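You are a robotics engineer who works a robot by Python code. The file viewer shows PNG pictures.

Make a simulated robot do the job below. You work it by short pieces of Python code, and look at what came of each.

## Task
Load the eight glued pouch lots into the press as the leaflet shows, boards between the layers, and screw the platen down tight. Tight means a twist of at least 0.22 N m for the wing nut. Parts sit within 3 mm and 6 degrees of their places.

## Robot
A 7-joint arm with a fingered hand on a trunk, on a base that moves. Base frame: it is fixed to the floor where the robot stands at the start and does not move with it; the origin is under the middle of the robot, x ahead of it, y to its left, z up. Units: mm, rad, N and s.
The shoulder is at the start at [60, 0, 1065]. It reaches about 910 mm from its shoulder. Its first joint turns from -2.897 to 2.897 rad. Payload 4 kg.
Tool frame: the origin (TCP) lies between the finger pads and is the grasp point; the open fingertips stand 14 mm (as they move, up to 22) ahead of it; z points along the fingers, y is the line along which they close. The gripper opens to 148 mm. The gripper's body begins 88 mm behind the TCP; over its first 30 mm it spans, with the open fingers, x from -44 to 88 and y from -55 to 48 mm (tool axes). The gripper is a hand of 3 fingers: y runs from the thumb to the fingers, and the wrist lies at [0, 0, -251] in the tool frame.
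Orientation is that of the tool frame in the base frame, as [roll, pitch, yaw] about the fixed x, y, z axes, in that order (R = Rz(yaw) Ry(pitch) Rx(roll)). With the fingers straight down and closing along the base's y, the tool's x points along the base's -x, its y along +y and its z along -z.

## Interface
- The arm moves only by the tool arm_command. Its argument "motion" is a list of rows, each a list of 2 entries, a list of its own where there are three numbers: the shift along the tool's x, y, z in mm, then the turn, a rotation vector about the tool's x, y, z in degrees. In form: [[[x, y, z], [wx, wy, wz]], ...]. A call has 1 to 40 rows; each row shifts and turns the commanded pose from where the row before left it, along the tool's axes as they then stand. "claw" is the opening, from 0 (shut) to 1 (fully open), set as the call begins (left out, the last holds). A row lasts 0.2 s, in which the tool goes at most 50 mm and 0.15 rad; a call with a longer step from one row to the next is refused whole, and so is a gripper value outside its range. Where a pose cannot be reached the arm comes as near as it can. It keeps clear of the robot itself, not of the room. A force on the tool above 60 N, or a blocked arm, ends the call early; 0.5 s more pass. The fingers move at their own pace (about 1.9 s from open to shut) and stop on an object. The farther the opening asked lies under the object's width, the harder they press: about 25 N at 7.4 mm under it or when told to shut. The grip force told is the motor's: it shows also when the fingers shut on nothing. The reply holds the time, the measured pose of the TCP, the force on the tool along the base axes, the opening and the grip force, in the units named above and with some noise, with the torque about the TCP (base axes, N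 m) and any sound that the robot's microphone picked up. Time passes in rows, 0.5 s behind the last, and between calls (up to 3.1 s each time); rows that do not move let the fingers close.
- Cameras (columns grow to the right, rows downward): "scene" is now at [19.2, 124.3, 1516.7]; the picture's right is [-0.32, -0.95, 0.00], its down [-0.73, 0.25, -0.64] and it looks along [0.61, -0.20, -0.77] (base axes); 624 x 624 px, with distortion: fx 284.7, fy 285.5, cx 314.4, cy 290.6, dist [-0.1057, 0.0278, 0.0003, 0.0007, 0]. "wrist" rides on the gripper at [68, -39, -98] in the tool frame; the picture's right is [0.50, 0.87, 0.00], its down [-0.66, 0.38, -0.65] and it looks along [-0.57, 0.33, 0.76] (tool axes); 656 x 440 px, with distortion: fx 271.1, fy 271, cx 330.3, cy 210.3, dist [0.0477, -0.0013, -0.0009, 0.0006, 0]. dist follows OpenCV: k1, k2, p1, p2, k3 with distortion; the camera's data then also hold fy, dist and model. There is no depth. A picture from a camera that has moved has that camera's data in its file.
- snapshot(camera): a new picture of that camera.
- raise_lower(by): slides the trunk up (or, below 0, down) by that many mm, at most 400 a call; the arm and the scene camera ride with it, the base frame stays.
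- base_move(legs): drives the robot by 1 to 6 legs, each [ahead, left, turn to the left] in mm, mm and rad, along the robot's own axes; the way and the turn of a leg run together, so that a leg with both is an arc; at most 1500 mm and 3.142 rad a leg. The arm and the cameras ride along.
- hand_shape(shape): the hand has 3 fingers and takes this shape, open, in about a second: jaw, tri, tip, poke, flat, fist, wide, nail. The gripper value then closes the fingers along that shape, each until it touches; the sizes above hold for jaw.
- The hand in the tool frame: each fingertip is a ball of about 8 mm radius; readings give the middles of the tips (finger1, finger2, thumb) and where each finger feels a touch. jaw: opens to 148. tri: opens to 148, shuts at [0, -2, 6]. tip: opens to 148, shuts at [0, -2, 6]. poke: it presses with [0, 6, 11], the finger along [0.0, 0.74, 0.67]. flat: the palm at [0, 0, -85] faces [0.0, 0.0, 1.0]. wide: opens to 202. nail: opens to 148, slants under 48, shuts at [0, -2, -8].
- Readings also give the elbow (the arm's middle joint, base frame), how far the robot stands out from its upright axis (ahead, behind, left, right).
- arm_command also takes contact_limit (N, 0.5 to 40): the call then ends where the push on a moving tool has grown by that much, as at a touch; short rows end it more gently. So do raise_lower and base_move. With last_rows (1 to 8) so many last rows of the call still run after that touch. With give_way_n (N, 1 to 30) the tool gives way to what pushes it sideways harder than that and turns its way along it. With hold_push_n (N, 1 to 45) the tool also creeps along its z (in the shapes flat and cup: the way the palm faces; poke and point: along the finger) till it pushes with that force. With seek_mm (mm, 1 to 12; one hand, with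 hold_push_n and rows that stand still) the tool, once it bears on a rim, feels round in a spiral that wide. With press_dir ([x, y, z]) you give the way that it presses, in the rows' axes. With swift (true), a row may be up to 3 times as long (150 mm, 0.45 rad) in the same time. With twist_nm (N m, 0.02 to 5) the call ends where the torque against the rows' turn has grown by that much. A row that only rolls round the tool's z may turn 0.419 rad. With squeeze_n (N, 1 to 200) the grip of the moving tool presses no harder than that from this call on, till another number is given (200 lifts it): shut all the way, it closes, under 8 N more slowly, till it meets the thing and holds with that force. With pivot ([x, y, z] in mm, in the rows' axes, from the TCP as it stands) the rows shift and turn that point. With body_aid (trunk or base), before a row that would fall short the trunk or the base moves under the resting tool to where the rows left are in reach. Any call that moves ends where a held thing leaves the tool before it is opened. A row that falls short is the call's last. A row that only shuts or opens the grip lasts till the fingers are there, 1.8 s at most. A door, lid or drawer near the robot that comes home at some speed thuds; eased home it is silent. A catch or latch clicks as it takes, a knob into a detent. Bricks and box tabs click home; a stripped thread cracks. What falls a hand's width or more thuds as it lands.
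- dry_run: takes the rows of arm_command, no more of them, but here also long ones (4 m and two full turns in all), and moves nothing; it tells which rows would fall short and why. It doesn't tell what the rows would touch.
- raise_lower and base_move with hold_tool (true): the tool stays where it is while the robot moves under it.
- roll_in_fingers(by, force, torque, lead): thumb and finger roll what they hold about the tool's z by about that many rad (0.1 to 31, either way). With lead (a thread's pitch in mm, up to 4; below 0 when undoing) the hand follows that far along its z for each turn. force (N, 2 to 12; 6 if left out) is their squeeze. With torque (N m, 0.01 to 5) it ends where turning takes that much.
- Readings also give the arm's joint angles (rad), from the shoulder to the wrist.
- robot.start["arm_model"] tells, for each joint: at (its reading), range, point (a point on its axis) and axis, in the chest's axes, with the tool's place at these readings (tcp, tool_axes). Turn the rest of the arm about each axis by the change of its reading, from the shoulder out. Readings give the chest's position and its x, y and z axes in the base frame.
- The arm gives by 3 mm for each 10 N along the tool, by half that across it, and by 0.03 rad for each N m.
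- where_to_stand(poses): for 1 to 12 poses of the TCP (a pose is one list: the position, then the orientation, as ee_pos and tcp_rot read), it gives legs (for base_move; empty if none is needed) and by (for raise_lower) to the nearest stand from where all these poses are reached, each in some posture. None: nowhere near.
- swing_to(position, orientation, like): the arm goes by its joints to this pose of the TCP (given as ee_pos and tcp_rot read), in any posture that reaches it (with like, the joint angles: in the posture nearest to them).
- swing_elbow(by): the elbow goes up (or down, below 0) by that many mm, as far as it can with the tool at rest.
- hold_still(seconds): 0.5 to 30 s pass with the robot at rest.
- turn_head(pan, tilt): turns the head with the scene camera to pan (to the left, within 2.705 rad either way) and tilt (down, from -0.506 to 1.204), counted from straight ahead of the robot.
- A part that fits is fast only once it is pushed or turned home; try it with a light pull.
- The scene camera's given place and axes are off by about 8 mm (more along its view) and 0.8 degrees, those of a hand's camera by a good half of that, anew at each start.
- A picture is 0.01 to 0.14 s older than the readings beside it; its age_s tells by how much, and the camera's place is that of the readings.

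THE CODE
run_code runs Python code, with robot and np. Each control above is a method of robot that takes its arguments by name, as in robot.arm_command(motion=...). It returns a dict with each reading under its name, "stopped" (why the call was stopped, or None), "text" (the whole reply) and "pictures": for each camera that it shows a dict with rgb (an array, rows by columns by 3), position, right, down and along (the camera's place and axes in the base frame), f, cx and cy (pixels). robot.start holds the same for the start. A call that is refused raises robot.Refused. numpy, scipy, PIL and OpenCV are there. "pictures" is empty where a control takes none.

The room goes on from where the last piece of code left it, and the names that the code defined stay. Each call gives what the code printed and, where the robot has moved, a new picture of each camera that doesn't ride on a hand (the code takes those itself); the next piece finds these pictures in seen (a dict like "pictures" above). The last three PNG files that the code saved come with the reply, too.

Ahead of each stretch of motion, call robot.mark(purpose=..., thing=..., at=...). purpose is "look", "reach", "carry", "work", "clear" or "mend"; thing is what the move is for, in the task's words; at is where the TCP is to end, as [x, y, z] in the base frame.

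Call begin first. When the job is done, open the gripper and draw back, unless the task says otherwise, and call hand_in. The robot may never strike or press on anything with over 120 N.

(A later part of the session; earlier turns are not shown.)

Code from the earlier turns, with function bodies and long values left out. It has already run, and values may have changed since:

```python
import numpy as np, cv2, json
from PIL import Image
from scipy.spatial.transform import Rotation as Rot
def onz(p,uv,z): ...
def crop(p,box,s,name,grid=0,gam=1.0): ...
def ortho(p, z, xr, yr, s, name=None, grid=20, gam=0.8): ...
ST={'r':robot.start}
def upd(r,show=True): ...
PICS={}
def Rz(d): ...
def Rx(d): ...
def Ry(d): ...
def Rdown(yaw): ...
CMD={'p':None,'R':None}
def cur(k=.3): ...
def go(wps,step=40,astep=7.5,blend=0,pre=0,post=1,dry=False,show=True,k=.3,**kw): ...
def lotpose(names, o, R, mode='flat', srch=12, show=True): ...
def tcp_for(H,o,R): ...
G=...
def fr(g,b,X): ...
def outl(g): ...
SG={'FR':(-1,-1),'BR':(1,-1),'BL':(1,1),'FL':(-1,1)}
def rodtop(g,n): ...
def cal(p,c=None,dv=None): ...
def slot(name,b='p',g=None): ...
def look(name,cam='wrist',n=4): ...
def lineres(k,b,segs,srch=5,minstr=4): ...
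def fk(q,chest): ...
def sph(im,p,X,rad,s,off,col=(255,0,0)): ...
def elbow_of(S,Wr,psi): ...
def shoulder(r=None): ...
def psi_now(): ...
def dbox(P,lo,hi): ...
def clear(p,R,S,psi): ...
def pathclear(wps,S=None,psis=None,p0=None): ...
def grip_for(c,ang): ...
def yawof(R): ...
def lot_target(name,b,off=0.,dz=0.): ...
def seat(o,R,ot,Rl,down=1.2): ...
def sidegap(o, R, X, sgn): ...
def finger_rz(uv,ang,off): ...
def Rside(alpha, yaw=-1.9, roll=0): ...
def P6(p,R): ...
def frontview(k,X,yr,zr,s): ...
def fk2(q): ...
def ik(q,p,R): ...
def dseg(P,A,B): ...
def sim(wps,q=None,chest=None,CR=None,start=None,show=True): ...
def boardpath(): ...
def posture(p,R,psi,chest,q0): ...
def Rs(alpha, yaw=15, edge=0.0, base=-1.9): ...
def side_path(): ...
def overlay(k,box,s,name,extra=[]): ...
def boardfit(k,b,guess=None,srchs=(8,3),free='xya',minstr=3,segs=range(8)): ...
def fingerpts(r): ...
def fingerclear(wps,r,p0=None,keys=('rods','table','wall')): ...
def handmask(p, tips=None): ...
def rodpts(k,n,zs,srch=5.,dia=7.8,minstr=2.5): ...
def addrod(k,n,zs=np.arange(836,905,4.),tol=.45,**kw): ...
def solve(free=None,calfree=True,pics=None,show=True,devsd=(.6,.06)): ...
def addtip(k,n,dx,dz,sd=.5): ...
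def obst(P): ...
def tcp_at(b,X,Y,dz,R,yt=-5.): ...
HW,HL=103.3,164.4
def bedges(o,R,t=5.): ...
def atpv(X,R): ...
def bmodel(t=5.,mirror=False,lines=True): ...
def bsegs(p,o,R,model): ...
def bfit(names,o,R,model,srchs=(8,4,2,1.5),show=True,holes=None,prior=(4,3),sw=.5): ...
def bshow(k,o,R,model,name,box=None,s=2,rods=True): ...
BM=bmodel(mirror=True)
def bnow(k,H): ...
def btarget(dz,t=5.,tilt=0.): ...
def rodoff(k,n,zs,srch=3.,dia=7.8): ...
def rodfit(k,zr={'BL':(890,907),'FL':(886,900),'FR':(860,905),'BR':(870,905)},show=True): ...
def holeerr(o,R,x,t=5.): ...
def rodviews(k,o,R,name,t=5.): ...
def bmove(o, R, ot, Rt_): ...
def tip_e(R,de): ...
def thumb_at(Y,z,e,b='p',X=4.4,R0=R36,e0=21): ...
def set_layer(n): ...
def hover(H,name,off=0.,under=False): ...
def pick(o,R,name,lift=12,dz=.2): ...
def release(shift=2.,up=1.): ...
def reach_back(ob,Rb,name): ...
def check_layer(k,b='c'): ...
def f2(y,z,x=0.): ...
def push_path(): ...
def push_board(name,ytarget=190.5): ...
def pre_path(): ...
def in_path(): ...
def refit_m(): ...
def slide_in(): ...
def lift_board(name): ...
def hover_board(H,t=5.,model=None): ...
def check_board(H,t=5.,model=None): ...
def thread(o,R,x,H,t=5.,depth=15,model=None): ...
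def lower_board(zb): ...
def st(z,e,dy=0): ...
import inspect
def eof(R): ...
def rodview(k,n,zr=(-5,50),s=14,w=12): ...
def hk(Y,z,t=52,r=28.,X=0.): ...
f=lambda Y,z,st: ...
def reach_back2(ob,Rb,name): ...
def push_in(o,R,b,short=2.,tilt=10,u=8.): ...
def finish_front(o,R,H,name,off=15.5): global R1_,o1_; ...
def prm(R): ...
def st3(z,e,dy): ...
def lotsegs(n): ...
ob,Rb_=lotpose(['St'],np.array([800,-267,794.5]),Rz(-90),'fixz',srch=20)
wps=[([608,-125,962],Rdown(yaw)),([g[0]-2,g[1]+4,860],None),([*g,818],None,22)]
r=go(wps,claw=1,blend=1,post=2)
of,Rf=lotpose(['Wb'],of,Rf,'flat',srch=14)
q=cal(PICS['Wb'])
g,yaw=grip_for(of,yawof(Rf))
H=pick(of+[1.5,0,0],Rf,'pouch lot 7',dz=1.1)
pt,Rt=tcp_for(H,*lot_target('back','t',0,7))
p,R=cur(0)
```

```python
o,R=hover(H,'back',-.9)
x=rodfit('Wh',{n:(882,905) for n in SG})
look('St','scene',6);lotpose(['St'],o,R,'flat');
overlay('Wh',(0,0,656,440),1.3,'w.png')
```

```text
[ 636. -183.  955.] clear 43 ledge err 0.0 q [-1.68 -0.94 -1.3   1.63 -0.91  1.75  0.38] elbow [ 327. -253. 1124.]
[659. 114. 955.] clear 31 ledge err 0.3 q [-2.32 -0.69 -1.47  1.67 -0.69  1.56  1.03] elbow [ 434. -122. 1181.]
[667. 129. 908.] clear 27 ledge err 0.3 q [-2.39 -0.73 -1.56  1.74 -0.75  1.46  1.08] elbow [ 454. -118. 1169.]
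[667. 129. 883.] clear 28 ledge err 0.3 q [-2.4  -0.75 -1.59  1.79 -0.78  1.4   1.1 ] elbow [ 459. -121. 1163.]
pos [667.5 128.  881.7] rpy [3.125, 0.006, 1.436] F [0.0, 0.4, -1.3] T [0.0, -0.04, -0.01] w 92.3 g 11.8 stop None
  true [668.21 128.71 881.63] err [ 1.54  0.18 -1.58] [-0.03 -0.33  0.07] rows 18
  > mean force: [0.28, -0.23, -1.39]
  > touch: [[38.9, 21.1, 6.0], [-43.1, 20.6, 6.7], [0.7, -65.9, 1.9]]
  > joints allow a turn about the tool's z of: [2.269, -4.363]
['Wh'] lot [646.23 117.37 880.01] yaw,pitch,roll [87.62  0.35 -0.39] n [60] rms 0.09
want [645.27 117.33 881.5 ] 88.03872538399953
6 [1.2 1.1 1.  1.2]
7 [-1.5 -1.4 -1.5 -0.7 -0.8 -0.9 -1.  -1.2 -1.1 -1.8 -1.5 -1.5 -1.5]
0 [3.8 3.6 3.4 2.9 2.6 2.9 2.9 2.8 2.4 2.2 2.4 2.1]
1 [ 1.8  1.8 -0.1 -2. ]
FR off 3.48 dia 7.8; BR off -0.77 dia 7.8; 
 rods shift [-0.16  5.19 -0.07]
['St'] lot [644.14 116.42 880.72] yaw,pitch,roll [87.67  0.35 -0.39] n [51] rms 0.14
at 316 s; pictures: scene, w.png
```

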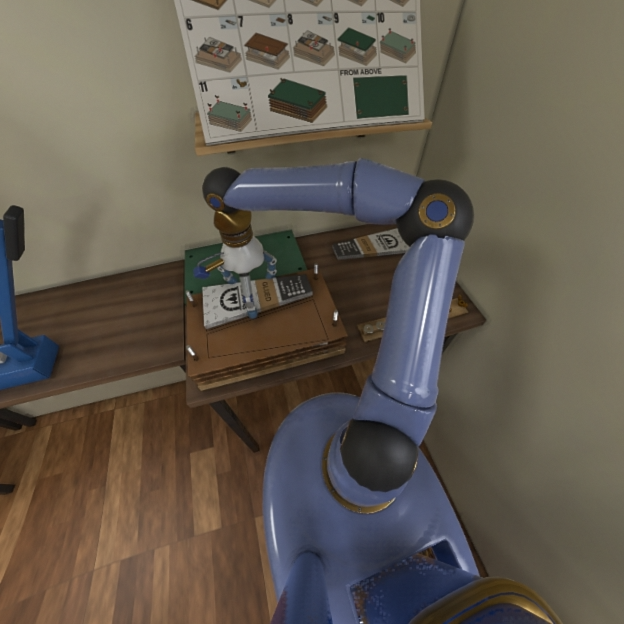

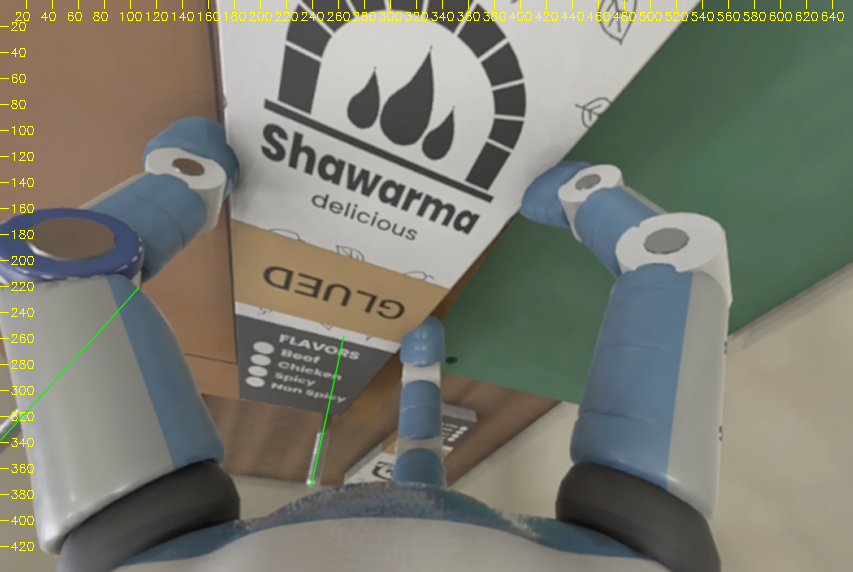

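```python
ot,Rl=lot_target('back','t',-1.8,0);ot[1]+=.5
r=seat(o,R,ot,Rl,down=.3)
robot.mark(purpose='clear',thing='pouch lot 7',at=[650,110,955])
release()
look('Wr');o1_,R1_=lotpose(['Wr'],ot,Rl,'flat');print(slot('back','t'));lineres('Wr','c',[0,6,7],srch=4)
look('St','scene',6);lotpose(['St'],o1_,R1_,'flat');
g,yaw=grip_for(ob,yawof(Rb_));p,R=cur()
wps=[(p+[0,0,24],None,14),([p[0]-8,p[1]-25,958],None),([625,-110,958],Rdown(yaw)),([668,g[1]+8,ob[2]+42],None),([700,g[1]+3,ob[2]+26],None),([g[0]-8,g[1],ob[2]+22],None,30)]
sim(wps);print(fingerclear(wps,82,keys=('rods',)))
```

```text
pos [668.2 129.6 876.8] rpy [3.124, 0.006, 1.444] F [0.1, -0.2, -2.4] T [0.02, -0.01, -0.02] w 92.3 g 12.0 stop None
  true [667.5  129.86 876.42] err [ 0.97  0.76 -0.99] [ 0.06 -0.31  0.22] rows 6
  > mean force: [0.33, -0.07, -0.94]
  > touch: [[39.0, 21.8, 6.0], [-42.9, 20.8, 6.5], [0.6, -66.9, 2.3]]
  > joints allow a turn about the tool's z of: [2.269, -4.363]
pos [665.1 129.1 877.9] rpy [3.126, 0.006, 1.444] F [0.1, 0.1, 1.6] T [0.03, -0.01, 0.01] w 128.0 g 0.1 stop None
  true [664.98 129.39 877.36] err [ 0.44  0.04 -1.02] [ 0.09 -0.27  0.17] rows 5
  > mean force: [-0.36, -0.36, -0.24]
  > joints allow a turn about the tool's z of: [2.269, -4.363]
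[[62.1, 35.5, 5.9], [-62.5, 36.1, 6.0], [0.5, -72.0, 5.7]]
['Wr'] lot [643.8  117.48 874.23] yaw,pitch,roll [87.77  0.    0.  ] n [60] rms 0.12
(array([644.37, 117.36]), 88.03872538399952)
0 [2.7 2.6 2.5 3.8 2.8 2.3 1.3 2.1 2.1 2.1 1.9 1.2 2.7 4. ]
6 [1.6 1.4 1.7]
7 [-0.5 -0.4 -0.4 -0.4 -0.3 -0.4 -0.4 -0.4 -0.4 -0.4 -0.5 -0.4 -0.4]
['St'] lot [643.01 117.04 875.14] yaw,pitch,roll [87.78  0.    0.  ] n [50] rms 0.13
[665. 129. 902.] clear 30 ledge err 0.3 q [-2.39 -0.73 -1.55  1.76 -0.75  1.44  1.08] elbow [ 453. -120. 1167.]
[657. 104. 958.] clear 31 ledge err 0.2 q [-2.28 -0.68 -1.44  1.68 -0.69  1.56  1.  ] elbow [ 428. -128. 1180.]
[ 625. -110.  958.] clear 35 ledge err 0.3 q [-1.72 -0.91 -1.21  1.75 -0.84  1.73  0.48] elbow [ 337. -242. 1134.]
[ 668. -268.  836.] clear 34 ledge err 0.3 q [-1.72 -1.16 -1.5   1.58 -1.16  1.63  0.14] elbow [ 345. -292. 1053.]
[ 700. -273.  820.] clear 49 ledge err 0.3 q [-1.82 -1.19 -1.56  1.46 -1.2   1.62  0.11] elbow [ 376. -288. 1040.]
[ 809. -276.  816.] clear 52 ledge err 0.0 q [-2.24 -1.26 -1.67  0.85 -1.27  1.7  -0.09] elbow [ 492. -225. 1015.]
[(67, 'rods'), (63, 'rods'), (28, 'rods'), (24, 'rods'), (157, 'rods'), (172, 'rods')]
at 320 s; pictures: scene
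```

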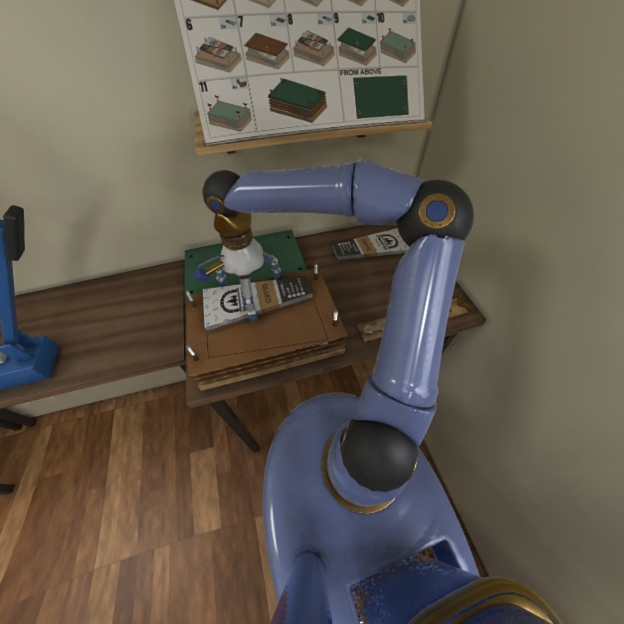

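```python
robot.mark(purpose='reach',thing='pouch lot 8',at=[*g,ob[2]])
r=go(wps,claw=1,blend=1,post=2,pre=0);print(r['elbow'])
look('Wb');ob,Rb_=lotpose(['Wb'],ob,Rb_,'flat',srch=14)
Image.fromarray(crop(PICS['Wb'],(0,0,656,440),1.2,None,20,gam=.8)).save('w.png')
```

```text
pos [ 810.6 -275.3  815.3] rpy [-3.14, 0.0, 1.615] F [-0.2, 0.3, 0.7] T [0.01, 0.01, -0.01] w 147.2 g 0.0 stop None
  true [ 809.99 -274.53  816.23] err [ 1.1   1.55 -0.27] [-0.01 -0.02  0.14] rows 23
  > mean force: [0.5, -0.45, 0.12]
  > joints allow a turn about the tool's z of: [3.142, -2.793]
[491.3, -221.9, 1017.6]
['Wb'] lot [ 804.43 -265.2   794.59] yaw,pitch,roll [-93.76   0.     0.  ] n [53] rms 0.20
at 325 s; pictures: scene, w.png
```

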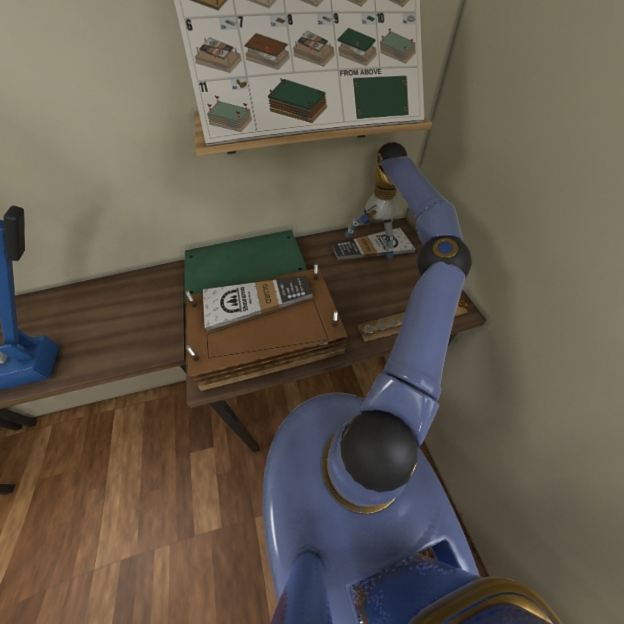

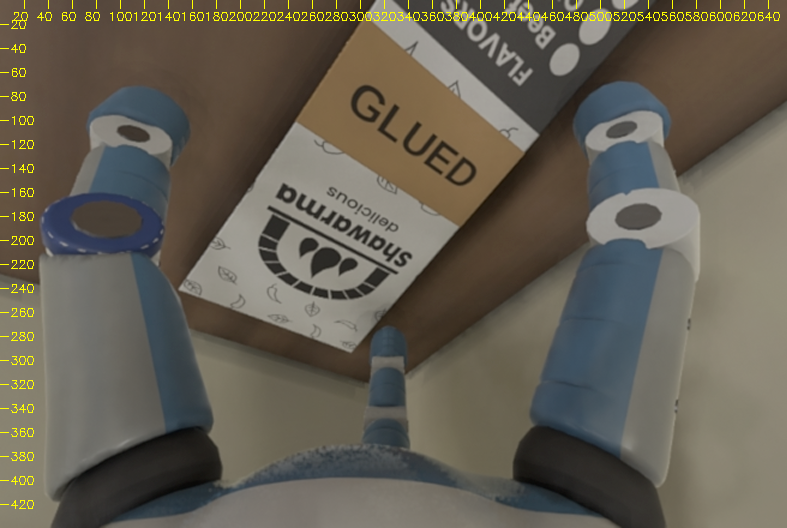

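```python
H=pick(ob+[1,0,0],Rb_,'pouch lot 8',dz=1.1);print(H[0])
o,R=hover(H,'front',15.,under=True)
o1_,R1_=lotpose(['Wh'],o1_,R1_,'flat')
overlay('Wh',(0,0,656,440),1.3,'w.png')
```

```text
pos [ 822.4 -276.5  794.9] rpy [-3.14, 0.0, 1.615] F [-1.1, -0.6, -0.2] T [-0.04, 0.0, -0.02] w 147.2 g 0.1 stop None
  true [ 822.1  -275.71  794.59] err [ 2.01  1.54 -1.1 ] [ 0.09 -0.14  0.14] rows 4
  > joints allow a turn about the tool's z of: [3.142, -2.793]
pos [ 822.4 -276.4  796.2] rpy [3.137, -0.001, 1.614] F [0.1, 0.3, 0.3] T [0.03, -0.1, -0.01] w 99.4 g 12.2 stop None
  tips [[43.1, 29.9, 5.9], [-44.3, 29.9, 5.9], [0.2, -67.9, 6.3]]
  > mean force: [0.1, 0.18, 0.21]
  > touch: [[43.9, 24.6, 7.5], [-44.6, 25.3, 6.3], [-0.9, -63.3, 4.6]]
  > joints allow a turn about the tool's z of: [3.142, -2.793]
  > mean force: [0.06, 0.33, -1.05]
  > touch: [[44.3, 22.4, 6.0], [-45.2, 23.4, 6.6], [-1.6, -64.1, 1.7]]
  > joints allow a turn about the tool's z of: [3.142, -2.793]
lifted [[44.4, 28.4, 5.9], [-45.6, 27.3, 6.2], [-0.1, -68.9, 5.4]] 95.6
['Wl'] lot [ 802.32 -266.9   805.24] yaw,pitch,roll [-93.41   0.21  -0.66] n [48] rms 0.47
[ 10.37 -19.     1.24]
[ 680. -272.  810.] clear 63 ledge err 0.0 q [-1.75 -1.14 -1.61  1.56 -1.14  1.54  0.11] elbow [ 355. -288. 1055.]
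[ 620. -240.  952.] clear 35 ledge err 0.3 q [-1.59 -0.93 -1.35  1.57 -0.92  1.75  0.11] elbow [ 305. -258. 1124.]
[557.  97. 955.] clear 60 ledge err 0.3 q [-1.8  -0.55 -1.05  2.   -0.49  1.44  0.81] elbow [ 333. -142. 1213.]
[557. 112. 908.] clear 111 rods err 0.3 q [-1.87 -0.51 -1.16  2.11 -0.5   1.28  0.84] elbow [ 343. -129. 1217.]
[557. 112. 883.] clear 93 rods err 0.0 q [-1.9  -0.5  -1.22  2.16 -0.52  1.2   0.85] elbow [ 347. -124. 1218.]
pos [559.5 112.5 882.1] rpy [3.126, 0.004, 1.639] F [-0.6, 0.1, -1.3] T [0.0, -0.03, 0.0] w 95.7 g 11.3 stop None
  true [558.25 111.91 884.51] err [ 1.05 -0.02  1.48] [ 0.04 -0.1   0.17] rows 26
  > mean force: [0.4, -0.33, -1.97]
  > touch: [[43.1, 22.1, 5.6], [-44.8, 22.5, 6.3], [-1.5, -63.9, 1.9]]
  > joints allow a turn about the tool's z of: [2.618, -4.538]
['Wh'] lot [538.37 120.56 882.77] yaw,pitch,roll [-91.45   0.02   0.28] n [49] rms 0.32
want [537.57 121.01 881.5 ] -91.96127461600045
5 [ 1.6 -1.1]
6 [-1.2 -3.9 -5.9 -3.9 -8. ]
7 [-0.4 -1.3 -1.2 -1.3 -1.3 -1.2  1.2 -0.9 -0.9 -0.9 -0.8]
3 [0.4 0.3]
0 [7.6 3.3 4.  3.9 3.6 4.1 4.1]
1 [ 1.6  4.2 -3.  -0.1]
['Wh'] lot [643.78 117.37 876.  ] yaw,pitch,roll [87.86  0.    0.  ] n [36] rms 0.26
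at 334 s; pictures: scene, w.png
```

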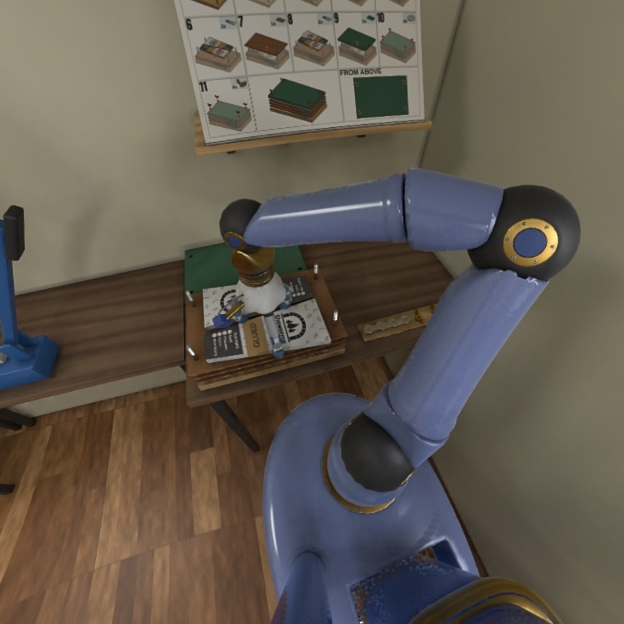

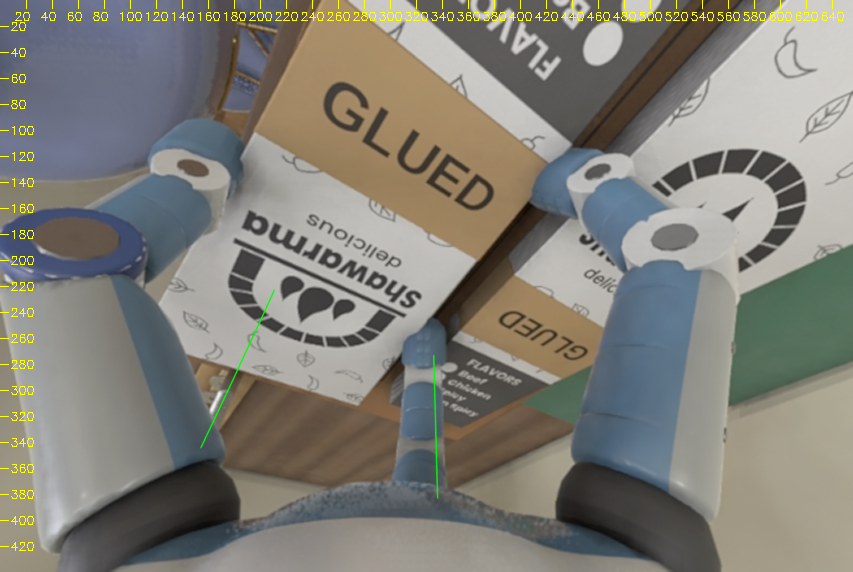

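```python
G['tz']=861.6
_pi=push_in
def push_in(o,R,b,short=1.,**kw): return _pi(o,R,b,short=1.7,**kw)
o2_,R2_=finish_front(o,R,H,'pouch lot 8',off=15.)
overlay('Wp',(0,0,656,440),1.3,'w.png')
```

```text
pos [557.6 111.3 876.3] rpy [3.128, 0.002, 1.63] F [0.0, 0.4, -0.7] T [0.01, 0.01, -0.02] w 95.7 g 12.1 stop None
  true [558.06 111.92 876.25] err [ 1.74 -0.29  0.49] [-0.01  0.06  0.04] rows 6
  > mean force: [0.16, 0.29, -0.32]
  > touch: [[44.3, 21.7, 6.2], [-44.8, 23.3, 5.8], [-1.1, -64.7, 2.2]]
  > joints allow a turn about the tool's z of: [2.618, -4.538]
pos [554.6 111.8 875.6] rpy [3.128, 0.003, 1.63] F [-0.1, -1.1, 0.2] T [0.0, 0.01, 0.0] w 129.0 g 0.0 stop None
  true [555.3  112.69 876.1 ] err [ 0.98  0.6  -0.64] [ 0.01 -0.03  0.21] rows 5
  > mean force: [-0.08, 0.16, -0.06]
  > joints allow a turn about the tool's z of: [2.618, -4.538]
[[61.9, 36.2, 7.0], [-61.6, 35.3, 6.4], [0.4, -72.2, 6.2]]
['Wr'] lot [536.78 120.75 874.44] yaw,pitch,roll [-91.98   0.     0.  ] n [50] rms 0.22
['Wr'] lot [644.02 117.92 874.46] yaw,pitch,roll [87.88  0.    0.  ] n [41] rms 0.19
7 [-0.1  0.   0.1  0.1  0.1 -0.   0.1  0.1  0.1  0.   0.   0.1]
pos [570.7 119.6 890.4] rpy [2.954, 0.001, 1.63] F [0.3, -0.6, 0.5] T [0.0, 0.06, 0.01] w 127.9 g 0.1 stop None
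  true [570.25 119.31 889.5 ] err [ 1.06  1.27 -1.03] [0.05 0.03 0.14] rows 9
  > mean force: [-0.12, 0.29, -0.15]
  > touch: [-, -, [-1.5, -65.3, 7.5]]
  > joints allow a turn about the tool's z of: [2.443, -4.538]
['Wp'] lot [551.05 120.45 873.74] yaw,pitch,roll [-92.31   0.     0.  ] n [50] rms 0.23
['Wp'] lot [644.25 117.54 873.56] yaw,pitch,roll [87.79  0.    0.  ] n [42] rms 0.15
5 [ 0.9 -0.2]
(array([552.56, 120.5 ]), -91.96127461600048) (array([644.37, 117.36]), 88.03872538399952)
at 340 s; pictures: scene, w.png
```

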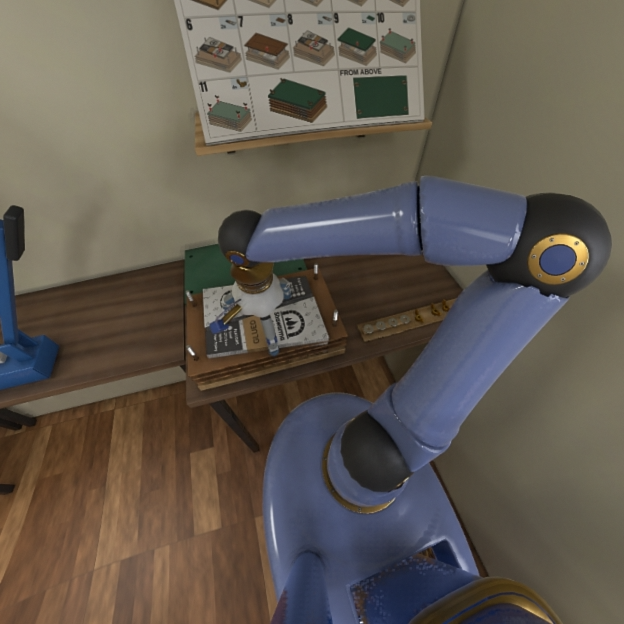

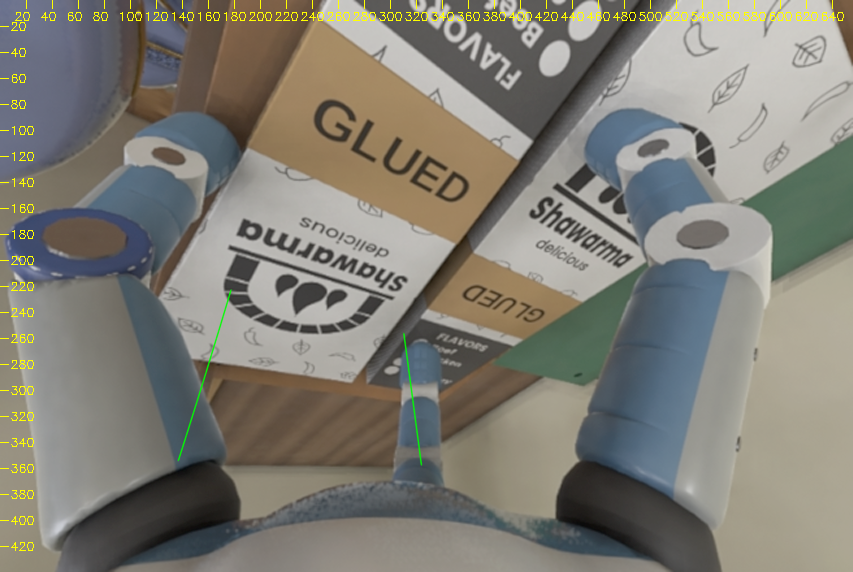

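```python
p,R=cur(0);r=go([(p+[1.5,0,0],None)],k=0,post=2)
look('Wp');o2_,R2_=lotpose(['Wp'],o2_,R2_,'flat');o1_,R1_=lotpose(['Wp'],o1_,R1_,'flat');print(o1_-o2_,slot('back','t')[0]-slot('front','t')[0])
```

```text
pos [572.5 118.6 889.5] rpy [2.954, 0.001, 1.63] F [-1.7, -0.5, -0.3] T [0.0, 0.04, 0.01] w 128.4 g 0.0 stop None
  true [570.84 118.03 890.72] err [ 0.14 -0.02  0.19] [ 0.04 -0.06  0.08] rows 3
  > mean force: [-0.71, -0.03, 0.24]
  > touch: [-, -, [-1.4, -65.2, 7.4]]
  > joints allow a turn about the tool's z of: [2.443, -4.538]
['Wp'] lot [551.76 119.45 875.3 ] yaw,pitch,roll [-92.15   0.     0.  ] n [50] rms 0.24
['Wp'] lot [643.38 116.76 875.3 ] yaw,pitch,roll [87.77  0.    0.  ] n [43] rms 0.27
[91.62 -2.69  0.  ] [91.81 -3.14]
at 341 s; pictures: scene
```

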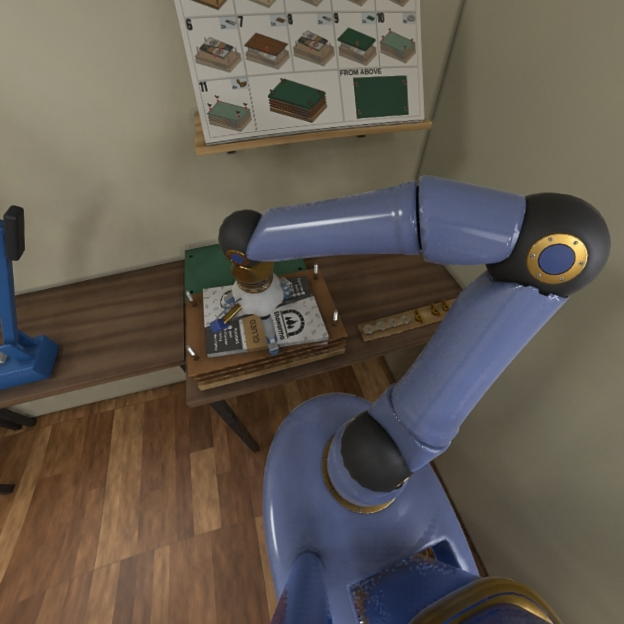

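```python
look('S4','scene',12)
crop(PICS['S4'],(185,0,440,150),5.5,'a.png',gam=1.2)
crop(PICS['S4'],(170,215,490,400),4.3,'b.png',20,gam=.6)
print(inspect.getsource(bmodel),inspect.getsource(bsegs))
```

```text
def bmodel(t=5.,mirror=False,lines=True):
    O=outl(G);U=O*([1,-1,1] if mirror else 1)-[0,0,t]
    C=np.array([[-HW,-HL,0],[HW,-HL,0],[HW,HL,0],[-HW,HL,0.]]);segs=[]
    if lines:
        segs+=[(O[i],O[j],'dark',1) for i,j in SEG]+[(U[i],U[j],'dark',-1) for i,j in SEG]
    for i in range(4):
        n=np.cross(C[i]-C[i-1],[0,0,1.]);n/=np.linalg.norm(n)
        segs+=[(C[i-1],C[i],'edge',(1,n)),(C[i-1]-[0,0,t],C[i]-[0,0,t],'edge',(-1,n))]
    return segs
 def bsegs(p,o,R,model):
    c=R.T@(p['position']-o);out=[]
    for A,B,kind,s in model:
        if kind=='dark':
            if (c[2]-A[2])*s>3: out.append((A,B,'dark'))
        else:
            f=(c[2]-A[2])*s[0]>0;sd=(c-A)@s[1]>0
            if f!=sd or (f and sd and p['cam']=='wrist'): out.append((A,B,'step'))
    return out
at 341 s; pictures: a.png, b.png
```

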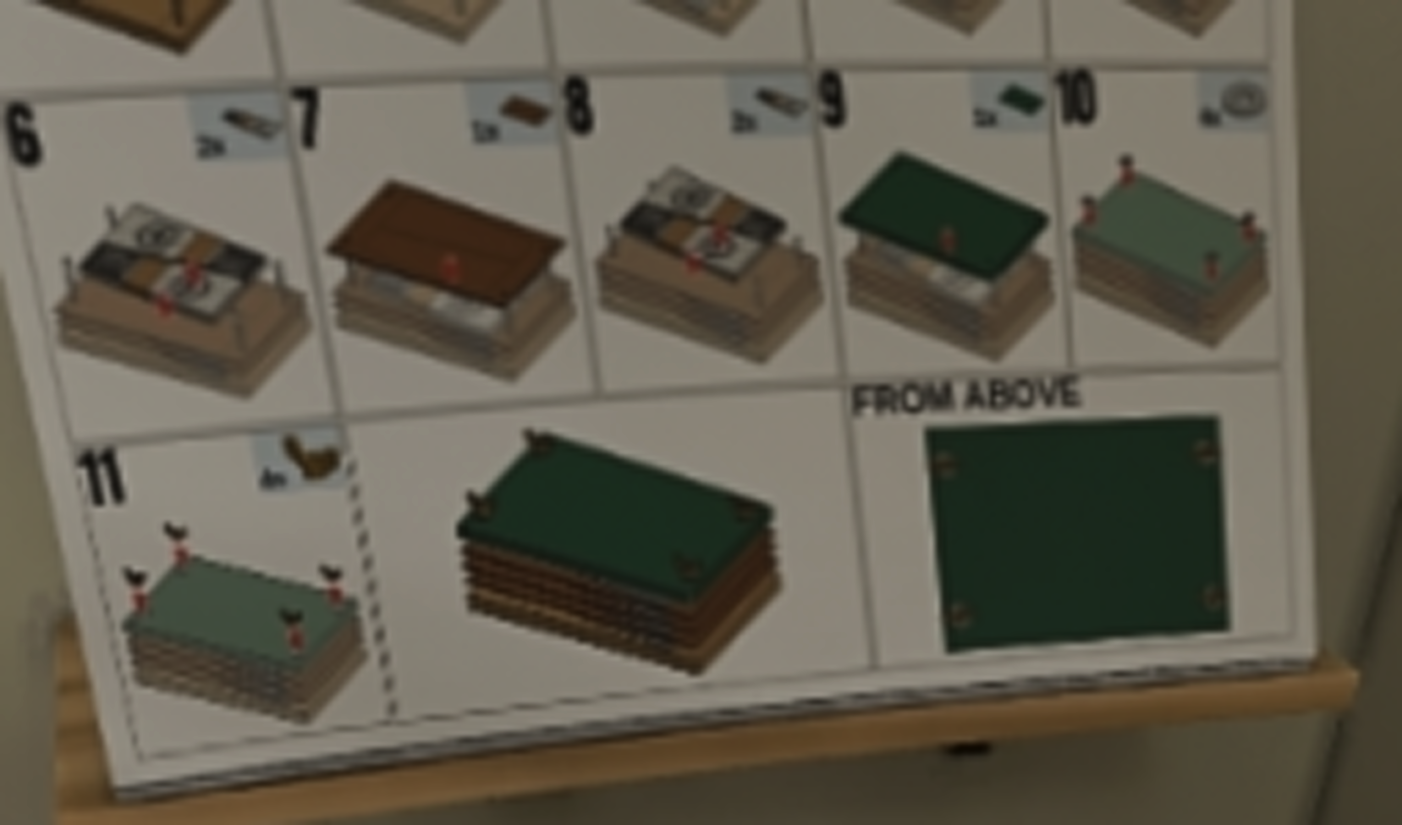

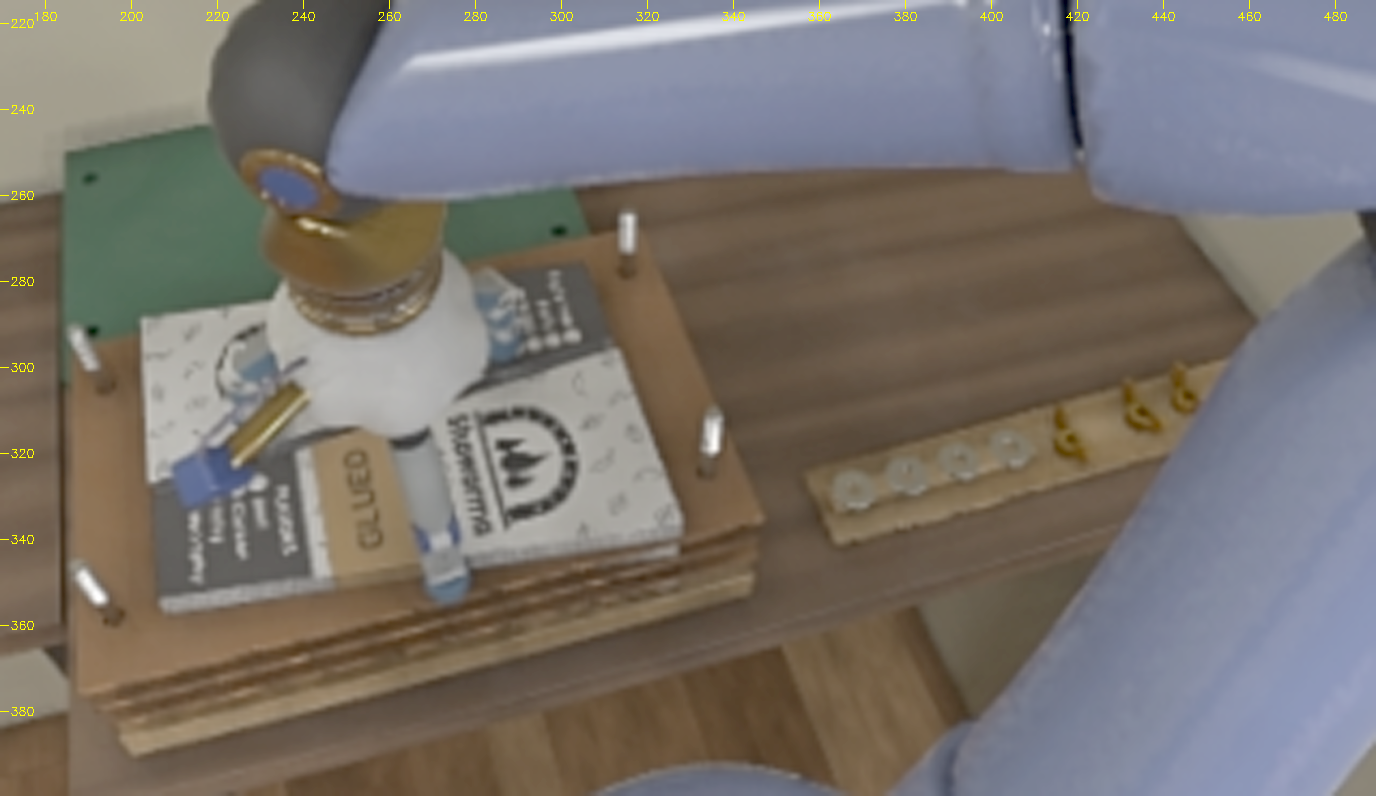

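```python
for k,p in PICS.items():
    if p.get('cam')=='wrist' and 'tcp' in p and p['position'][1]>300 and p['position'][0]>700: print(k,p['position'].round(0),p['tcp'].round(0))
ims=[crop(PICS[k],(0,0,656,440),1.05,None,0,gam=.5) for k in('W25','W26','W31','W33')]
Image.fromarray(np.vstack([np.hstack(ims[:2]),np.hstack(ims[2:])])).save('a.png')
```

```text
W29 [709. 450. 834.] [708. 324. 834.]
W30 [877. 427. 833.] [834. 309. 836.]
W31 [874. 419. 836.] [830. 310. 880.]
W32 [864. 402. 867.] [820. 305. 933.]
Wq [877. 422. 836.] [834. 305. 827.]
at 341 s; pictures: a.png
```

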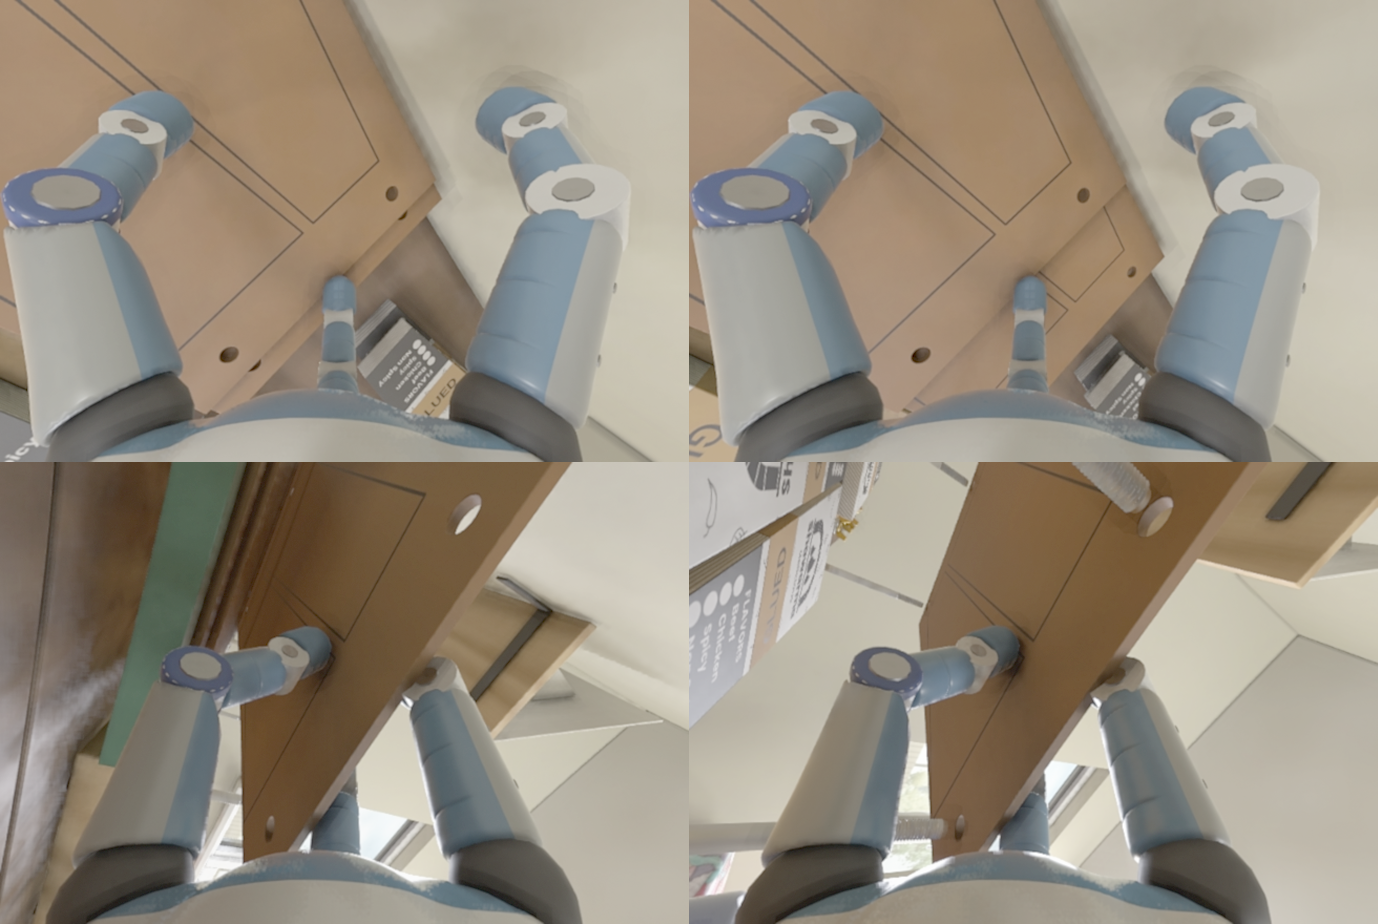

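```python
for t0 in(5.5,6.3,7):
    o,R=bfit(['W35'],[598.5,118.5,866-113*np.sin(np.radians(t0))],Rz(-2)@Rx(t0),BM,srchs=(6,3,2,1.5))
BP=bmodel(t=18.,lines=False)
o,R=bfit(['Wq2','S4'],[823,129,817.8],Rz(-2),BP,srchs=(5,3,2),prior=(3,.3))
G['mx'],G['my'],G['mz'],G['ma']=o[0],o[1],817.8,yawof(R)
RT=29.
def th_m(X,Y,z,e,yaw,r=RT):
    R=Rs(e,yaw,0,G['ma']);P=fr(G,'m',[X,Y,0]);P[2]=z
    return (P-R@[0,-r,6],R)
p,R=cur()
wA=[(p+[-4,0,14],None,9),([610,115,962],Ry(-15)@Rdown(-10)),([690,110,960],Rs(58,60))]
q=sim(wA);print(fingerclear(wA,72,keys=('rods',)))
wB=[([722,312,925],Rs(50,48)),th_m(-62,205,830,40,30),th_m(-62,180,791,37,28),th_m(-62,152,790.5,36,26),th_m(-58,151,803,22,22),th_m(0,108,805,16,8)]
sim(wB,q=q,chest=np.array(ST['r']['chest position'])+[0,192,0]);print(fingerclear(wB,RT,p0=(np.array([690,302,960.]),Rs(58,60))))
```

```text
['W35'] board [598.6  117.53 852.73] yaw,roll(y),tilt(x) [-1.89  0.97  6.68] segs 11 inl 0.75 sd [0.08 0.14 0.06 0.04 0.03 0.07]
['W35'] board [598.6  117.52 852.73] yaw,roll(y),tilt(x) [-1.89  0.97  6.68] segs 11 inl 0.76 sd [0.08 0.14 0.06 0.04 0.03 0.07]
['W35'] board [598.6  117.52 852.73] yaw,roll(y),tilt(x) [-1.9   0.97  6.68] segs 11 inl 0.76 sd [0.08 0.14 0.06 0.04 0.03 0.07]
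['Wq2', 'S4'] board [826.4  129.46 817.01] yaw,roll(y),tilt(x) [-2.22  0.37  0.8 ] segs 6 inl 0.85 sd [0.79 0.65 0.83 0.38 0.32 0.25]
[567. 118. 905.] clear 94 rods err 0.1 q [-1.78 -0.53 -1.02  2.2  -0.63  1.16  0.97] elbow [ 326. -137. 1216.]
[610. 115. 962.] clear 105 rods err 0.3 q [-1.74 -0.45 -1.02  2.01 -0.6   1.23  1.06] elbow [ 317. -117. 1227.]
[690. 110. 960.] clear 85 ledge err 0.3 q [-1.74  0.05 -1.27  1.91 -0.52  0.97  1.28] elbow [ 294.   40. 1252.]
[(90, 'rods'), (82, 'rods'), (80, 'rods')]
[722. 312. 925.] clear 24 lever err 0.0 q [-1.54  0.44 -1.2   1.85 -0.31  0.87  1.37] elbow [ 304.  352. 1216.]
[779. 324. 856.] clear -5 lever err 0.0 q [-1.26  0.91 -1.06  1.53 -0.13  1.01  1.59] elbow [ 380.  452. 1109.]
[777. 300. 818.] clear 10 lever err 0.2 q [-1.25  0.99 -1.06  1.6  -0.13  0.93  1.67] elbow [ 386.  465. 1085.]
[775. 273. 817.] clear 40 table err 0.2 q [-1.24  1.   -1.08  1.64 -0.14  0.9   1.67] elbow [ 391.  463. 1085.]
[776. 278. 832.] clear 28 table err 0.3 q [-1.28  1.18 -1.15  1.54 -0.19  1.04  1.79] elbow [ 389.  492. 1030.]
[831. 235. 835.] clear 19 table err 0.0 q [-0.94  1.36 -1.14  1.04 -0.16  1.39  1.79] elbow [489. 446. 971.]
[(35, 'rods'), (35, 'rods'), (-3, 'table'), (-4, 'table'), (-4, 'table'), (0, 'table')]
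at 341 s; pictures: none, as the robot has not moved
```

```python
RT=30.
def th_m(X,Y,z,e,yaw,r=None):
    R=Rs(e,yaw,0,G['ma']);P=fr(G,'m',[X,Y,0]);P[2]=z
    return (P-R@[0,-(r or RT),6],R)
G['mx'],G['my'],G['ma']=824.5,129.3,-2.1
wB=[([712,312,930],Rs(48,52)),([722,322,872],Rs(36,46)),th_m(-80,190,803,35,36)]
wC=[th_m(-64,178,792,36.5,30),th_m(-62,153,791.5,36.5,28),th_m(-59,152,803,24,24),th_m(0,108,806,16,9)]
for by in(192,170):
    q=sim(wA,show=False);sim(wB+wC,q=q,chest=np.array(ST['r']['chest position'])+[0,by,0])
print(fingerclear(wB+wC,RT,p0=(np.array([690,302,960.]),Rs(58,60)),keys=('rods',)))
def pressclear(wps,r,p0):
    pa,Ra_=p0;F=fingerpts(r);out=[]
    for wp in wps:
        pb,Rb=np.array(wp[0],float),wp[1];rv=Rot.from_matrix(Ra_.T@Rb).as_rotvec();m=1e9
        for t in np.linspace(0,1,15):
            P=(pa+(pb-pa)*t+F[:,:3]@(Ra_@Rot.from_rotvec(rv*t).as_matrix()).T-fr(G,'p',[0,0,0]))@Rz(G['pa'])
            d=np.minimum(dbox(P,[-HW,-HL,-25],[HW,HL,57.5]),dbox(P,[-101,-123,-25],[101,123,71]));m=min(m,(d-F[:,3]).min())
        out.append(round(m,1));pa,Ra_=pb,Rb
    return out
print(pressclear(wB+wC,RT,(np.array([690,302,960.]),Rs(58,60))))
```

```text
[712. 312. 930.] clear 44 lever err 0.0 q [-1.64  0.36 -1.24  1.93 -0.44  0.83  1.43] elbow [ 290.  332. 1226.]
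[722. 322. 872.] clear 47 lever err 0.0 q [-1.61  0.71 -1.2   1.96 -0.42  0.7   1.69] elbow [ 291.  430. 1162.]
[758. 312. 831.] clear 41 lever err 0.0 q [-1.37  0.89 -1.06  1.76 -0.29  0.81  1.73] elbow [ 350.  460. 1113.]
[773. 298. 820.] clear 40 lever err 0.3 q [-1.26  0.94 -1.02  1.65 -0.23  0.89  1.72] elbow [ 382.  458. 1100.]
[774. 273. 819.] clear 43 table err 0.2 q [-1.23  0.93 -1.03  1.68 -0.23  0.86  1.72] elbow [ 389.  453. 1102.]
[774. 277. 833.] clear 33 table err 0.0 q [-1.28  1.1  -1.09  1.59 -0.28  1.    1.83] elbow [ 385.  483. 1054.]
[829. 235. 836.] clear 21 table err 0.0 q [-0.94  1.32 -1.08  1.09 -0.23  1.36  1.82] elbow [485. 447. 983.]
[712. 312. 930.] clear 44 lever err 0.0 q [-1.63  0.41 -1.21  1.88 -0.39  0.86  1.42] elbow [ 290.  324. 1220.]
[722. 322. 872.] clear 47 lever err 0.0 q [-1.61  0.74 -1.18  1.91 -0.37  0.75  1.67] elbow [ 289.  416. 1154.]
[758. 312. 831.] clear 41 lever err 0.0 q [-1.39  0.92 -1.06  1.7  -0.25  0.86  1.72] elbow [ 348.  445. 1105.]
[773. 298. 820.] clear 41 lever err 0.3 q [-1.27  0.97 -1.02  1.59 -0.19  0.94  1.71] elbow [ 379.  442. 1092.]
[774. 273. 819.] clear 43 table err 0.2 q [-1.25  0.96 -1.03  1.63 -0.19  0.92  1.71] elbow [ 386.  438. 1094.]
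[774. 277. 833.] clear 33 table err 0.0 q [-1.29  1.12 -1.09  1.53 -0.24  1.05  1.82] elbow [ 383.  466. 1047.]
[829. 235. 836.] clear 21 table err 0.0 q [-0.95  1.34 -1.09  1.02 -0.21  1.43  1.81] elbow [485. 426. 976.]
[(33, 'rods'), (21, 'rods'), (24, 'rods'), (38, 'rods'), (38, 'rods'), (37, 'rods'), (38, 'rods')]
[np.float64(53.4), np.float64(15.9), np.float64(7.8), np.float64(9.9), np.float64(7.2), np.float64(6.8), np.float64(7.9)]
at 341 s; pictures: none, as the robot has not moved
```

```python
robot.mark(purpose='clear',thing='pouch lot 8',at=[610,115,962])
go(wA[:1],post=0,show=False)
robot.mark(purpose='reach',thing='platen',at=wC[1][0].tolist())
r=go(wA[1:],blend=1,post=0,k=0,claw=.30,squeeze_n=200)
r=upd(robot.base_move(legs=[[0,188,0.008]]));CMD['p']=None;print(r['robot x, y, heading'],r['elbow'],r['fingertips'])
sim(wB+wC)
```

```text
> joints allow a turn about the tool's z of: [2.443, -4.538]
pos [692.8 108.1 960.6] rpy [2.591, 0.001, 1.015] F [0.1, -0.4, -0.2] T [0.04, -0.02, 0.03] w 48.3 g 0.0 stop None
  true [691.42 108.65 960.7 ] err [ 1.42 -1.35  0.7 ] [ 0.06  0.37 -0.03] rows 6
  > joints allow a turn about the tool's z of: [3.142, -4.189]
pos [691.4 297.7 960.7] rpy [2.587, 0.003, 1.027] F [0.1, 0.0, 0.2] T [0.03, 0.01, 0.02] w 43.3 g 0.1 stop None
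[201.6, 193.1, 0.005] [295.7, 228.1, 1252.8] [[26.1, 15.6, 5.9], [-26.7, 15.6, 6.3], [-0.1, -30.0, 5.8]]
[712. 312. 930.] clear 44 lever err 0.0 q [-1.63  0.39 -1.24  1.91 -0.42  0.83  1.42] elbow [ 289.  332. 1224.]
[722. 322. 872.] clear 47 lever err 0.0 q [-1.6   0.73 -1.2   1.94 -0.39  0.71  1.67] elbow [ 289.  428. 1158.]
[758. 312. 831.] clear 41 lever err 0.0 q [-1.37  0.91 -1.07  1.74 -0.27  0.82  1.71] elbow [ 348.  457. 1109.]
[773. 298. 820.] clear 40 lever err 0.3 q [-1.26  0.95 -1.03  1.63 -0.21  0.9   1.71] elbow [ 380.  454. 1096.]
[774. 273. 819.] clear 43 table err 0.2 q [-1.23  0.95 -1.04  1.66 -0.21  0.88  1.71] elbow [ 387.  450. 1098.]
[774. 277. 833.] clear 33 table err 0.0 q [-1.27  1.11 -1.1   1.57 -0.25  1.01  1.82] elbow [ 384.  479. 1050.]
[829. 235. 836.] clear 21 table err 0.0 q [-0.94  1.33 -1.09  1.07 -0.22  1.38  1.81] elbow [485. 441. 980.]
at 345 s; pictures: scene
```

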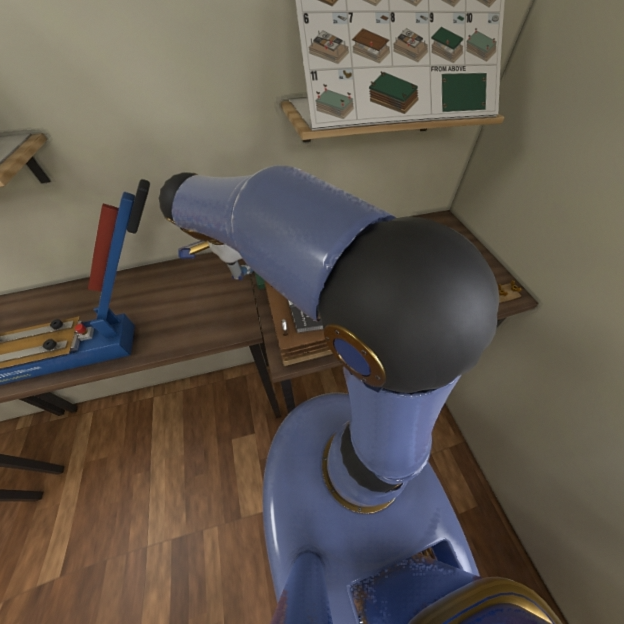

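```python
r=go(wB[:2],blend=1,post=0,step=30,show=False);look('Wa',n=4)
r=go(wB[2:],post=2,step=25,k=0);print(r['elbow'])
look('Wq',n=8);look('Sq','scene',6)
o,R=bfit(['Wa','Wq','Sq'],fr(G,'m',[0,0,0]),Rz(G['ma']),BP,srchs=(6,3,2),prior=(3,.3))
bshow('Wq',o,R,BP,'w.png',s=1.7);bshow('Wa',o,R,BP,'a.png',s=1.5)
```

```text
> joints allow a turn about the tool's z of: [2.618, -5.061]
pos [759.  313.1 831.4] rpy [2.181, 0.003, 0.59] F [0.1, 0.3, -0.6] T [0.01, 0.01, 0.0] w 43.3 g 0.1 stop None
  true [758.64 313.13 830.25] err [ 0.27  1.23 -0.77] [ 0.03  0.02 -0.16] rows 5
  > mean force: [0.45, 0.46, -0.11]
  > joints allow a turn about the tool's z of: [2.269, -5.236]
[351.7, 456.1, 1112.8]
['Wa', 'Wq', 'Sq'] board [822.99 131.13 816.29] yaw,roll(y),tilt(x) [-1.76 -0.09  0.13] segs 15 inl 0.97 sd [0.12 0.18 0.09 0.03 0.05 0.07]
at 347 s; pictures: scene, w.png, a.png
```

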